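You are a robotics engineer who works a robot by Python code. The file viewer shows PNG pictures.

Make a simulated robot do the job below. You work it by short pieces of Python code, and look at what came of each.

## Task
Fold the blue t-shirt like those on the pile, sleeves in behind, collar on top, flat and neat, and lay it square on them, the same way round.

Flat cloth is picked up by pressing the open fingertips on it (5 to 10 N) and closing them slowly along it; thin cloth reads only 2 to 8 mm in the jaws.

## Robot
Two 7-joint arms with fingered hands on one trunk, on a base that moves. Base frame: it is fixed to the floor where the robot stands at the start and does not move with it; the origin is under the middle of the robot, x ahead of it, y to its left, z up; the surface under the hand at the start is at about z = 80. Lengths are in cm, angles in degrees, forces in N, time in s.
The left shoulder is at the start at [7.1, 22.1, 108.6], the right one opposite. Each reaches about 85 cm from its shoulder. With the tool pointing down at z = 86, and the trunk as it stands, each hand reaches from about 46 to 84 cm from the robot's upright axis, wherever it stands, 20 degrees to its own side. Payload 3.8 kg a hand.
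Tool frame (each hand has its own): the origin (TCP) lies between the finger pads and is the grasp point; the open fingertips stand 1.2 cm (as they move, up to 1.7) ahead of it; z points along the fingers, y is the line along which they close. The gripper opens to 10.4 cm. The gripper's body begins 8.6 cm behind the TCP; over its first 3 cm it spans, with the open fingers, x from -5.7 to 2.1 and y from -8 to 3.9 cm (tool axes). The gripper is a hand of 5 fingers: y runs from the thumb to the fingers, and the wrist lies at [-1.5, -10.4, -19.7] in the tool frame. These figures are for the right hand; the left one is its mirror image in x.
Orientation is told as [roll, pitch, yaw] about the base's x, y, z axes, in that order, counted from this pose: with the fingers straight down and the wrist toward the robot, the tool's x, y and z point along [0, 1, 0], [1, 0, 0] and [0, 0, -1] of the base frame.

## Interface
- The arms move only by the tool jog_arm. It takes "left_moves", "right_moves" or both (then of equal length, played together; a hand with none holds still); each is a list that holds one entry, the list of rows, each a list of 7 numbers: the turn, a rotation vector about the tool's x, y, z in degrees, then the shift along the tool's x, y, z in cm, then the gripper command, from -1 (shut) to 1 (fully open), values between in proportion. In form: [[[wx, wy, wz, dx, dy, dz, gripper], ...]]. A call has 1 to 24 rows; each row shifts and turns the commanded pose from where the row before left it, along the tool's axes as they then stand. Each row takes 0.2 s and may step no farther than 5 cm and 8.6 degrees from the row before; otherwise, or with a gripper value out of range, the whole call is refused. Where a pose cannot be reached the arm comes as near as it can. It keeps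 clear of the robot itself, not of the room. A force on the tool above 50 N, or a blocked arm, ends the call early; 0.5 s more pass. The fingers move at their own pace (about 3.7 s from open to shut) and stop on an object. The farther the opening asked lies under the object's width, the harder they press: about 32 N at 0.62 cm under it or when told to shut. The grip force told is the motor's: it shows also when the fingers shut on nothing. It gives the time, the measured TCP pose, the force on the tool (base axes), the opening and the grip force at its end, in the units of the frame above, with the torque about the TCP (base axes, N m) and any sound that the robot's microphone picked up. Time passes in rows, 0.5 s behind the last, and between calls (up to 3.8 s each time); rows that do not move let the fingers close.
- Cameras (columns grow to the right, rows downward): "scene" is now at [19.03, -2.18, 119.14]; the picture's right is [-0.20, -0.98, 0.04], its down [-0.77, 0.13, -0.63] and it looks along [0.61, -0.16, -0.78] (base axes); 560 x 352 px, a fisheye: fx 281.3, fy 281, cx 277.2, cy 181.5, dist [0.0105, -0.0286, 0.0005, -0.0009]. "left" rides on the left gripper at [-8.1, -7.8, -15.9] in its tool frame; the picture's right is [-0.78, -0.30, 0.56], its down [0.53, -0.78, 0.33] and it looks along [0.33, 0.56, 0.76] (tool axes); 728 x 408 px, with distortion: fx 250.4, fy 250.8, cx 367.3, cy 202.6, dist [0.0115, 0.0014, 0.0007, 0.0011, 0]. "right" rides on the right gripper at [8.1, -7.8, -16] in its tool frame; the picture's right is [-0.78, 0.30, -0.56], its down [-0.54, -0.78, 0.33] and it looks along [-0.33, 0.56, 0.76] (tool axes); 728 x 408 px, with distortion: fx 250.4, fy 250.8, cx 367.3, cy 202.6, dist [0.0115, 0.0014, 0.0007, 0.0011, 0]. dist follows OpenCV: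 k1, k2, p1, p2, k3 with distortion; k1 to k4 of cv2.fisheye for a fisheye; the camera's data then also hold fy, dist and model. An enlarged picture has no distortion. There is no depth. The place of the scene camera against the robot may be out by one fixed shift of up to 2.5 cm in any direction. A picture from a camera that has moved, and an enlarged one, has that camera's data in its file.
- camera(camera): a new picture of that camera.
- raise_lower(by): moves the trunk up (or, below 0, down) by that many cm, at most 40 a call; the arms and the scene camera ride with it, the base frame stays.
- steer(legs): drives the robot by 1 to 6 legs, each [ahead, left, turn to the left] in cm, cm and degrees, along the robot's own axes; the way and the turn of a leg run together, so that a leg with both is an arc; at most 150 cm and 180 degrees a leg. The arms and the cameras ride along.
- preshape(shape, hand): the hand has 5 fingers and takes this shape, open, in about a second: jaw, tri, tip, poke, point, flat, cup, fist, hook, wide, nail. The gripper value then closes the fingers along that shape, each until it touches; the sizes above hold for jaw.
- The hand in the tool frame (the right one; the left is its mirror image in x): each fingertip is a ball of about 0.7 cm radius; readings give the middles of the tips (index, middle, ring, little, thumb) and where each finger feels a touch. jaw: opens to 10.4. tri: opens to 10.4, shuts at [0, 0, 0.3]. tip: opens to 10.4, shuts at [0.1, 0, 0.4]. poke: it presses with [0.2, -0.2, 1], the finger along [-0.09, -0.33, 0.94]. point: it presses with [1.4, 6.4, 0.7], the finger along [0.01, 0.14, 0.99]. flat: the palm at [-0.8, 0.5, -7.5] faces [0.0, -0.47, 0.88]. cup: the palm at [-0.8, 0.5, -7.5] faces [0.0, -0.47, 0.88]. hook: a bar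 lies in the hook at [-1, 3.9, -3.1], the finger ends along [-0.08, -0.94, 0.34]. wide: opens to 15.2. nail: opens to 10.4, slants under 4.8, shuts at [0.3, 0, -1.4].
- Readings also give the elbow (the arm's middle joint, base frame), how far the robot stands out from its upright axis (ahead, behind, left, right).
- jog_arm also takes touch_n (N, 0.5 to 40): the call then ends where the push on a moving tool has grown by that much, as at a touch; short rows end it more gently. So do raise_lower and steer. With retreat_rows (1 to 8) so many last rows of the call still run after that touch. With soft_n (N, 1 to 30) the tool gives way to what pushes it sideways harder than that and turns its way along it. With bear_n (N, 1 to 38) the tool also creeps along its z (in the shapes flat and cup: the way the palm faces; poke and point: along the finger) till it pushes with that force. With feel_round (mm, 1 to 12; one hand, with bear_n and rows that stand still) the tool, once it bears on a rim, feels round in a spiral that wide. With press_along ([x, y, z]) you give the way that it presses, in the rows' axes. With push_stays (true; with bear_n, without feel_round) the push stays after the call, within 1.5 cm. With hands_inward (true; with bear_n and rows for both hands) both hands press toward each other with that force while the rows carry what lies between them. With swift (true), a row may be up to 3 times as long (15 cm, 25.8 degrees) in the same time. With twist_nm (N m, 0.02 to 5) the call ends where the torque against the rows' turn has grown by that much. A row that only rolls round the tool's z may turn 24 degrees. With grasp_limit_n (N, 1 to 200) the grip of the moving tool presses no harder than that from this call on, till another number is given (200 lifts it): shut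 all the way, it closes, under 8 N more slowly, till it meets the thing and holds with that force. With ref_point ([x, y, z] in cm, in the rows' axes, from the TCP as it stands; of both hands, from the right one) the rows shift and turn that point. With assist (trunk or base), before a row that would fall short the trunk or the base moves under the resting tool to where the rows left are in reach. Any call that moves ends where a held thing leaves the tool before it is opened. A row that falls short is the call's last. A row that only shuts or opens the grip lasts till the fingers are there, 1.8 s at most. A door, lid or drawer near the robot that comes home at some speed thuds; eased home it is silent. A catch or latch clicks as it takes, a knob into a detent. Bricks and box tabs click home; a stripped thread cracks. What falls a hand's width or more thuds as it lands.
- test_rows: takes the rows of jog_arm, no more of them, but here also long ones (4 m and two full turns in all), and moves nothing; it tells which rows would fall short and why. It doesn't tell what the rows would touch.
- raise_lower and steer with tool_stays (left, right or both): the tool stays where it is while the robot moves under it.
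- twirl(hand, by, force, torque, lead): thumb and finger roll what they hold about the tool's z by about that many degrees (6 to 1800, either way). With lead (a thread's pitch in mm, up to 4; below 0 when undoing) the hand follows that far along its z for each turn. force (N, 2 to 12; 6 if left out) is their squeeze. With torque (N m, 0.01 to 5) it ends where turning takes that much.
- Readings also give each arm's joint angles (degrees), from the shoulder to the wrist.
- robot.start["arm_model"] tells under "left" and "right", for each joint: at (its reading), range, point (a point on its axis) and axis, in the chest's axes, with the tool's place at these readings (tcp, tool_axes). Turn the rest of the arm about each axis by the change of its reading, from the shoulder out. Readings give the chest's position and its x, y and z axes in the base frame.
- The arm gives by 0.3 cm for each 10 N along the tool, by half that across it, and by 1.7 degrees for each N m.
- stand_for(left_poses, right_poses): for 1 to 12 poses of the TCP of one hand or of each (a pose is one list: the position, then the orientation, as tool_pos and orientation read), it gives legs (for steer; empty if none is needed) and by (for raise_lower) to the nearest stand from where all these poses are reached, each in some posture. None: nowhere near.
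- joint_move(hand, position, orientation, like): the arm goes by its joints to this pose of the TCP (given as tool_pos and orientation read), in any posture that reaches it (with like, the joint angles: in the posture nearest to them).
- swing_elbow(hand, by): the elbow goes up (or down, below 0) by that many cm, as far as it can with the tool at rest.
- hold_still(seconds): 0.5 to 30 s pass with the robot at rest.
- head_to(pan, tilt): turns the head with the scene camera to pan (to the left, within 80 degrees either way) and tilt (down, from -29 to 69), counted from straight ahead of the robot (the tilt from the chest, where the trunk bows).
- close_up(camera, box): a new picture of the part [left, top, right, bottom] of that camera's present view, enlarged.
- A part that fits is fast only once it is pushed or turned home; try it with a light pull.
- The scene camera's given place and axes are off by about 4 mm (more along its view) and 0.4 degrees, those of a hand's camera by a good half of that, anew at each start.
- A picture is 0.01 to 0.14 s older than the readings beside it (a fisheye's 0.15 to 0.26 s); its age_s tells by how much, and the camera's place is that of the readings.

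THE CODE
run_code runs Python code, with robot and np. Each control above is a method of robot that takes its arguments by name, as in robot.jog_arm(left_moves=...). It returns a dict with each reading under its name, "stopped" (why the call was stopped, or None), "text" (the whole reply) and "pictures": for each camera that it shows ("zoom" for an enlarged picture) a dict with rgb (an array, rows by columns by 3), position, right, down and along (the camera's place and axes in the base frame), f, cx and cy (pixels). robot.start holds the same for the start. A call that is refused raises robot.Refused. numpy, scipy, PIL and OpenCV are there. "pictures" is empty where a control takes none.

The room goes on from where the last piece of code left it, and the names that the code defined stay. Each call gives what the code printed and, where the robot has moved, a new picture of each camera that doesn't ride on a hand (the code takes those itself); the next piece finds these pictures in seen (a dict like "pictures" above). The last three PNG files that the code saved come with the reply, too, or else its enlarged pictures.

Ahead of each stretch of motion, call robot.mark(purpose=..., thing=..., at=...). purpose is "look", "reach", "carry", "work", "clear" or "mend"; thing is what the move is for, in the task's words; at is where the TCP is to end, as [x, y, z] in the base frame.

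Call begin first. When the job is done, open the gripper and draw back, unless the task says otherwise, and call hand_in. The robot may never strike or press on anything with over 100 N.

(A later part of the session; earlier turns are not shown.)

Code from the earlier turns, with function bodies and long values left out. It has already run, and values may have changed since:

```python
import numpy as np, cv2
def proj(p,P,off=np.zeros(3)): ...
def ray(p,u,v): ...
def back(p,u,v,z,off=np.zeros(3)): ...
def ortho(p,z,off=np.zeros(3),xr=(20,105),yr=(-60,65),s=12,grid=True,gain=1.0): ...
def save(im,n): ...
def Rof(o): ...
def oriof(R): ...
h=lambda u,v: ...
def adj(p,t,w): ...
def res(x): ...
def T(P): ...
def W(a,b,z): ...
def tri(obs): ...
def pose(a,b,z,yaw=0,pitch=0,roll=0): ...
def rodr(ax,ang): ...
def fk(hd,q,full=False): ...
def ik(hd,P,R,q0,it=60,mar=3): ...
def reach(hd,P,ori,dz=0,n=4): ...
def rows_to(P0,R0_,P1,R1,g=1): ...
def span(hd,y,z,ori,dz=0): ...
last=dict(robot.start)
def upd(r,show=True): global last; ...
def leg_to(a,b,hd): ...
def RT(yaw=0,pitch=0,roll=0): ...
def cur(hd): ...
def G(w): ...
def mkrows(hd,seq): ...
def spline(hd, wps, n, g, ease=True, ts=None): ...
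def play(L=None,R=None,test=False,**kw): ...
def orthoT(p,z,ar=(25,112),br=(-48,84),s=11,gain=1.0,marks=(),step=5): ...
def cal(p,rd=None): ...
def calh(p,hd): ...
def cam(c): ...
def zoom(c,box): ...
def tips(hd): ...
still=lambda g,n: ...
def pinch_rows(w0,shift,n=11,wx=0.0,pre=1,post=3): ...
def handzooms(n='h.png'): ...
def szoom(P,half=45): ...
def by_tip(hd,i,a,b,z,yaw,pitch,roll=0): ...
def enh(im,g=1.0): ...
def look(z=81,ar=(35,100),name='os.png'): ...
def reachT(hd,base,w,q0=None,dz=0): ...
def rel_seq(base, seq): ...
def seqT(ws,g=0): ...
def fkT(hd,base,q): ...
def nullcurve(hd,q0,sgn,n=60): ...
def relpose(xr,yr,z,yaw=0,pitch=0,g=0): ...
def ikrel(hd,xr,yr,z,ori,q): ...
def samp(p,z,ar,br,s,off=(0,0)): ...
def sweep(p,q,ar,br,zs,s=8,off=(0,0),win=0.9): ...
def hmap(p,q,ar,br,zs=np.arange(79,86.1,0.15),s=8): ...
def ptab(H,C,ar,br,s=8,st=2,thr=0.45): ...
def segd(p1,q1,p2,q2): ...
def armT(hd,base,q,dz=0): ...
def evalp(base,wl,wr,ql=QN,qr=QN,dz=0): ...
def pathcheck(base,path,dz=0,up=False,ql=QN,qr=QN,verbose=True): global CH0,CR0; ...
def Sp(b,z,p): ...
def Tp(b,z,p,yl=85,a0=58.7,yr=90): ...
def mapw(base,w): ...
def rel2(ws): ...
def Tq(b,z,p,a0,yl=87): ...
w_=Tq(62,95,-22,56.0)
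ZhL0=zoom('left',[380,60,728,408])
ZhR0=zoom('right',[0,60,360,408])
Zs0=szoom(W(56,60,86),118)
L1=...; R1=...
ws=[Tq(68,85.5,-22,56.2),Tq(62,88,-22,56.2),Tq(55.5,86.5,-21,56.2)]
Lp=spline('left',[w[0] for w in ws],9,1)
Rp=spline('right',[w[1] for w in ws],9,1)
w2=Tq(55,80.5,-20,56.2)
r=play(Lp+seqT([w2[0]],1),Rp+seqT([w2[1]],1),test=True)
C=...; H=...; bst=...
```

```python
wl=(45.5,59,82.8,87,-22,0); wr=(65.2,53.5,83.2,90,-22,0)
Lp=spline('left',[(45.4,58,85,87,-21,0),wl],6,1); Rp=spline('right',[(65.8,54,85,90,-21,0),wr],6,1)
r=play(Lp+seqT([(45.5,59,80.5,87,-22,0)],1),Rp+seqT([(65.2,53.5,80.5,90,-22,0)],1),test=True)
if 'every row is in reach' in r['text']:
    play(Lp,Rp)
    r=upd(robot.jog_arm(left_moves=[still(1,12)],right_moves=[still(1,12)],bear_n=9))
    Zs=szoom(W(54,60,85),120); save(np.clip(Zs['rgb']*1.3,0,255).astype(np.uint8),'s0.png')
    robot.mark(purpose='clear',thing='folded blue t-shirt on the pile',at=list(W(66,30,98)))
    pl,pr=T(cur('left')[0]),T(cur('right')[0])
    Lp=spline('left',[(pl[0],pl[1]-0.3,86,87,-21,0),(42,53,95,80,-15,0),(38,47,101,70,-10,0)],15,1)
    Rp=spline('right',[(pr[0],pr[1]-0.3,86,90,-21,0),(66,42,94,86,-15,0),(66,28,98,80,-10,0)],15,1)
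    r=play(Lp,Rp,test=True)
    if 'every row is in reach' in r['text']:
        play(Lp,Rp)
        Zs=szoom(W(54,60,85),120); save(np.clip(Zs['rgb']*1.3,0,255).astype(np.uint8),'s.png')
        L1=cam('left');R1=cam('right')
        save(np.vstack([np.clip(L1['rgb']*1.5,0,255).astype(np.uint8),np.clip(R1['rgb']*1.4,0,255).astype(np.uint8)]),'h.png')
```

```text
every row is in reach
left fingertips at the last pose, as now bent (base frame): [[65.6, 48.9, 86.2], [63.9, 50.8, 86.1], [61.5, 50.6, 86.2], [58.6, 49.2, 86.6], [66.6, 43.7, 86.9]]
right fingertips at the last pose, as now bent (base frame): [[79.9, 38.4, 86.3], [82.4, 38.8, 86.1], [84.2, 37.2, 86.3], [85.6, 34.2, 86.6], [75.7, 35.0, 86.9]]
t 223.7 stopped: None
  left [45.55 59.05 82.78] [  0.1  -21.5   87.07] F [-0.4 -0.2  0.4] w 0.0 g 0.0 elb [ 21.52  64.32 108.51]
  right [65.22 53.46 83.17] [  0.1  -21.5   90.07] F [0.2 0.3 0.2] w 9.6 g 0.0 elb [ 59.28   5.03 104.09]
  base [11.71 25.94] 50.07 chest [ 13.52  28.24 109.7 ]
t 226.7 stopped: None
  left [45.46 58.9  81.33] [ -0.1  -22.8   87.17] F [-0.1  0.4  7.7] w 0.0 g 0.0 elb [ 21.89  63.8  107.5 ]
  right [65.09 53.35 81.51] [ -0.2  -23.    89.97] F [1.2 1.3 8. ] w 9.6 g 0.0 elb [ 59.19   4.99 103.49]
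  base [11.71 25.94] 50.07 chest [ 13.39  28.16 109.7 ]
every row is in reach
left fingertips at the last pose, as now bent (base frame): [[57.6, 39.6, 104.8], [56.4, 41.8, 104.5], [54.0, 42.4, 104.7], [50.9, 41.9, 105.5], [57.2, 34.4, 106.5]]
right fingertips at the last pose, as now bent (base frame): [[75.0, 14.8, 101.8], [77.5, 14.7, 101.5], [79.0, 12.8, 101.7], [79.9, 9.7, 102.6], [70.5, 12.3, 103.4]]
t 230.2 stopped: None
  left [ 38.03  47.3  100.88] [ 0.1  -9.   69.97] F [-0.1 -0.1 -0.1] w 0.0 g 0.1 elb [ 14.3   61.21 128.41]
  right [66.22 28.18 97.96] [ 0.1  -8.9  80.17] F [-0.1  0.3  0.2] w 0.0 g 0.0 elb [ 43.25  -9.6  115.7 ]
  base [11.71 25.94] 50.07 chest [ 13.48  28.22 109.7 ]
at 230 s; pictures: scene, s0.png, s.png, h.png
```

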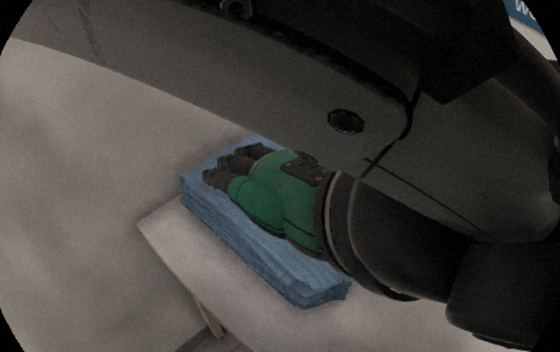

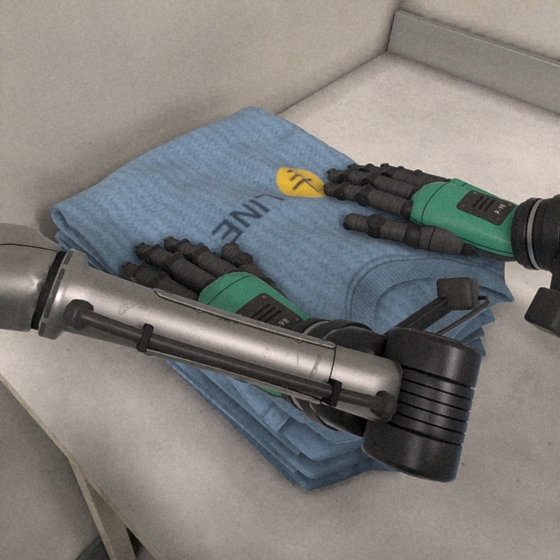

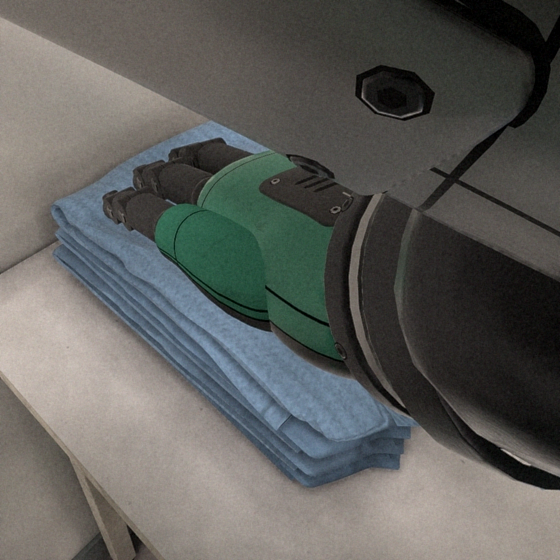

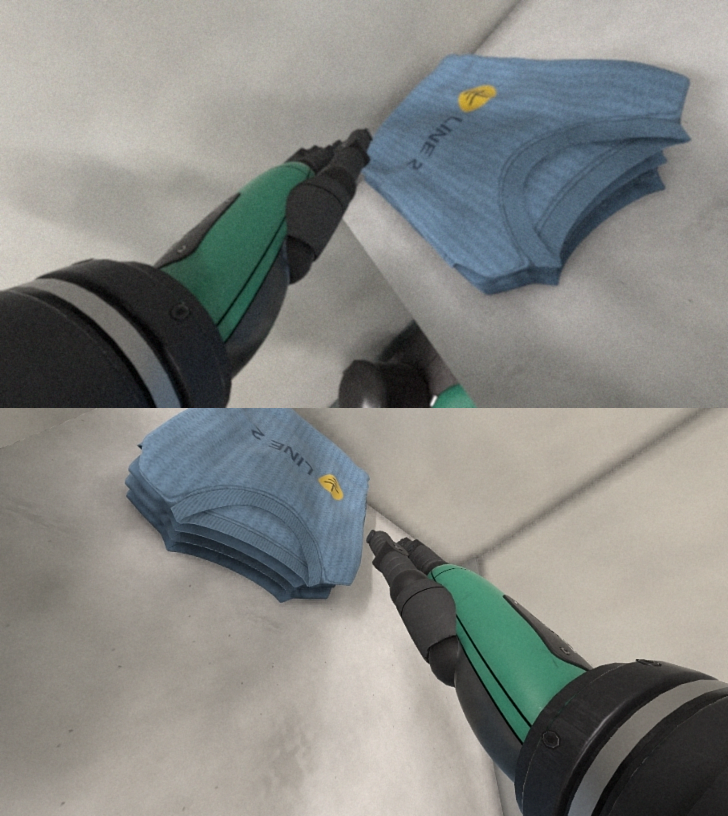

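```python
ZL=zoom('left',[350,30,710,310]); ZR=zoom('right',[110,0,390,215])
print(T(ZL['position']),T(ZR['position']))
save(np.vstack([np.clip(ZL['rgb']*1.5,0,255).astype(np.uint8),np.clip(ZR['rgb']*1.4,0,255).astype(np.uint8)]),'h.png')
H,C,bst=hmap(ZL,ZR,(38,76),(38,82),zs=np.arange(83,91,0.15)); print(bst); ptab(H,C,(38,76),(38,82),thr=0.4)
pile=[(42.2,79.8),(71.1,79.3),(71.0,47.5),(62.6,42.3),(47.7,42.2),(41.7,47.3)]
save(np.hstack([orthoT(ZL,86.8,ar=(35,80),br=(36,84),s=15,gain=1.5,marks=pile),orthoT(ZR,86.8,ar=(35,80),br=(36,84),s=15,gain=1.4,marks=pile)]),'o.png')
```

```text
[ 42.14  35.04 115.71] [ 56.61  19.36 112.28]
(np.float32(0.38640907), np.float64(-0.20000000000000018))
a\b    81   79   77   75   73   71   69   67   65   63   61   59   57   55   53   51   49   47   45   43   41   39
  75    .    .    .    .    .    .    .    .    .    .    .    .    .    .    .    .    .    .    .    .    .    .
  73    .    .    .    .    .    .    .    .    .    .    .    .    .    .    .    .    .    .    .    .    .    .
  71    .  4.8    .    .    .    .  4.5  4.2  3.0    .    .    .    .  6.5  6.5  6.5    .    .    .    .    .    .
  69    .  4.7  4.8  7.7  7.7  7.5  3.2  3.2  3.0    .  6.6  7.1  6.9  6.6  6.9  7.2  3.0    .    .    .    .    .
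  67  5.1  5.0  8.0  7.8  7.2  3.6  7.1  6.8  6.8  6.9  6.9  7.1  6.9  6.8  6.9  7.4  7.2  6.6    .    .    .    .
  65  4.8  4.8  8.0  7.7  6.9  6.8  6.8  6.8  9.2  6.8  6.8  7.2  7.2  7.1  6.8  6.9  6.9  6.5  5.9    .    .    .
  63  5.0  4.2  8.0  7.4  7.1  7.1  7.1  9.2  9.0  4.7  7.1  7.4  7.5  7.4  7.1  6.9  3.6  4.4  5.4    .    .    .
  61  4.5  7.7  8.0  7.2  7.2  7.1  7.4  4.4  4.4  4.7  7.5  7.4  7.1  7.4  7.2  7.1  6.3  5.4  5.4  5.4    .    .
  59  3.6  7.7  7.5  6.6  6.6  9.6  9.6  6.8  6.9  7.1  7.5  7.5  7.2  7.5  7.4  7.2  6.2  5.4  5.4    .    .    .
  57  3.3  7.2  7.2  6.5  6.3  9.0    .  7.2  7.2  7.1  7.4  7.5  7.8  7.5  7.1  6.3  6.0  5.4  5.4    .    .    .
  55    .  7.1  6.6  6.5  9.2  8.6 11.0  7.5  7.4  7.4  7.5  7.7  7.8  7.4  7.1  6.2  6.0  5.4  5.4    .    .    .
  53  6.8  6.9  7.1  6.9  7.1  7.4  7.4  7.5  7.4  7.4  7.5  7.4  7.2  7.2  7.1    .  6.0  5.4  5.4    .    .    .
  51  5.0  4.7  4.1  7.2  7.1  7.2  7.1  6.9  6.9  6.9  7.2  7.2  7.1  7.1  7.1  6.9    .  5.6  5.4  3.3    .    .
  49  4.2  4.2  3.9  3.8  6.8  6.8  6.6  6.8  6.8  6.8  6.8  6.9  7.1  7.1  7.1  7.1  6.6    .  5.6  5.4    .    .
  47    .  3.8  3.6  3.6    .  6.5  6.6  6.9  6.9  6.9  7.1  7.1  7.1  6.9  7.1  7.2  6.9  6.3  5.7  5.6    .    .
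  45  3.0    .    .    .    .    .  5.1  5.1    .  5.6  5.4  8.0  8.0  8.0  7.8  7.7  7.5  9.5  6.0    .    .    .
  43    .    .    .    .    .    .    .  5.3    .    .  5.4  5.6  8.0  8.0  7.8  7.7  7.5  9.6  3.2    .    .    .
  41    .    .    .    .    .    .    .    .    .    .  5.1  5.4    .    .    .    .    .    .    .    .    .    .
  39    .    .    .    .    .    .    .    .    .    .    .    .    .    .    .    .    .    .    .    .    .    .
at 230 s; pictures: h.png, o.png
```

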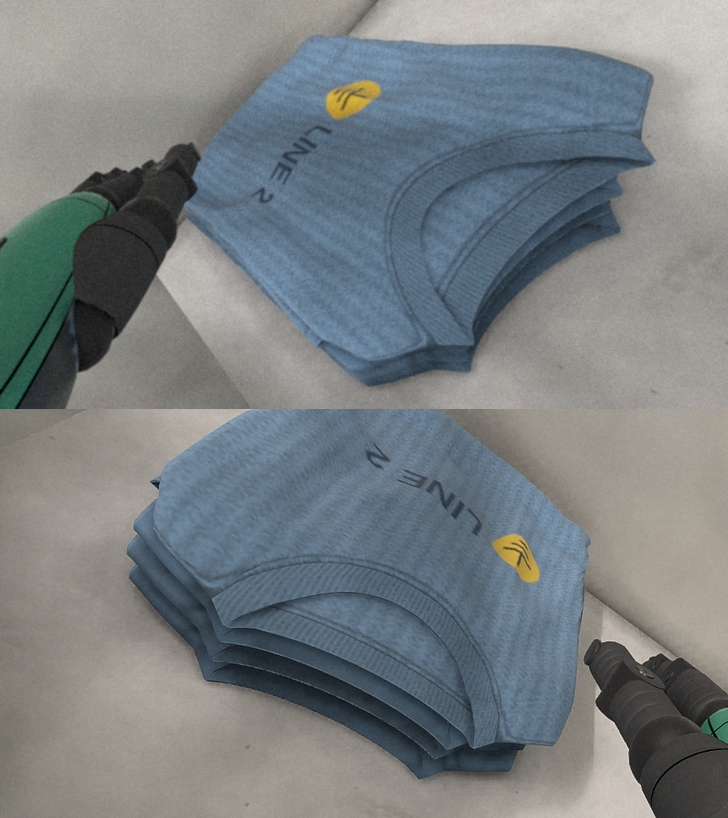

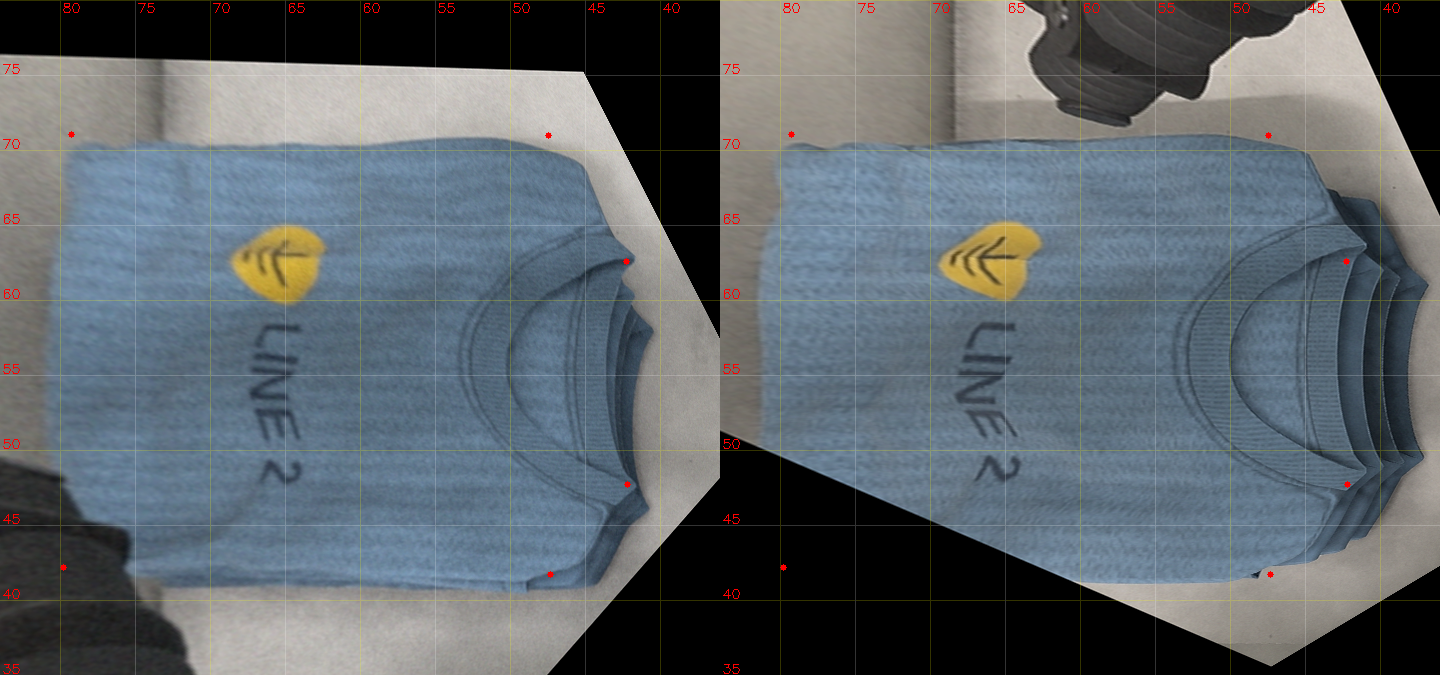

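```python
robot.mark(purpose='clear',thing='folded blue t-shirt on the pile',at=list(cur('right')[0]))
for hd in('left','right'): r=upd(robot.preshape(shape='jaw',hand=hd),False)
r=upd(robot.hold_still(seconds=1.0))
L1=cam('left');R1=cam('right')
save(np.vstack([np.clip(L1['rgb']*1.5,0,255).astype(np.uint8),np.clip(R1['rgb']*1.4,0,255).astype(np.uint8)]),'h.png')
print(tips('left')[:,2].min(),tips('right')[:,2].min())
```

```text
t 233.0 stopped: None
  left [ 38.06  47.33 100.82] [ 0.1  -9.   70.07] F [-0.4 -0.2  0. ] w 9.93 g 0.0 elb [ 14.3   61.21 128.41]
  right [66.25 28.18 97.92] [ 0.1  -8.8  80.27] F [-0.2  0.5  0.2] w 9.57 g 0.0 elb [ 43.34  -9.56 115.71]
  base [11.71 25.94] 50.07 chest [ 13.49  28.23 109.7 ]
99.63180488628937 96.93310171346774
at 233 s; pictures: scene, h.png
```

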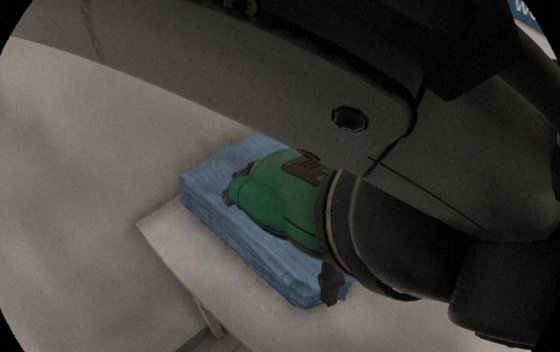

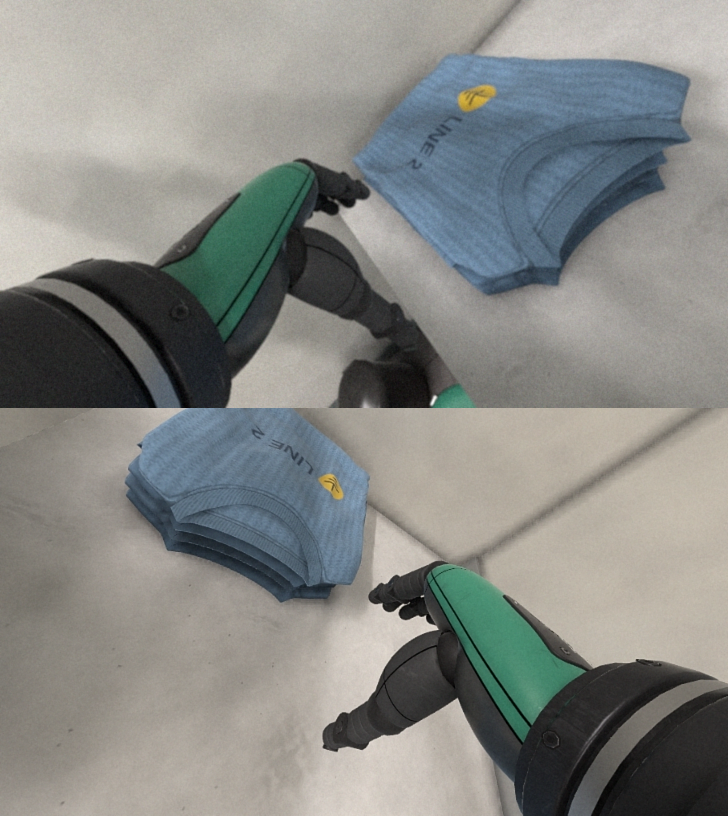

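Request:
hand_in()

```text
Handed in.
```

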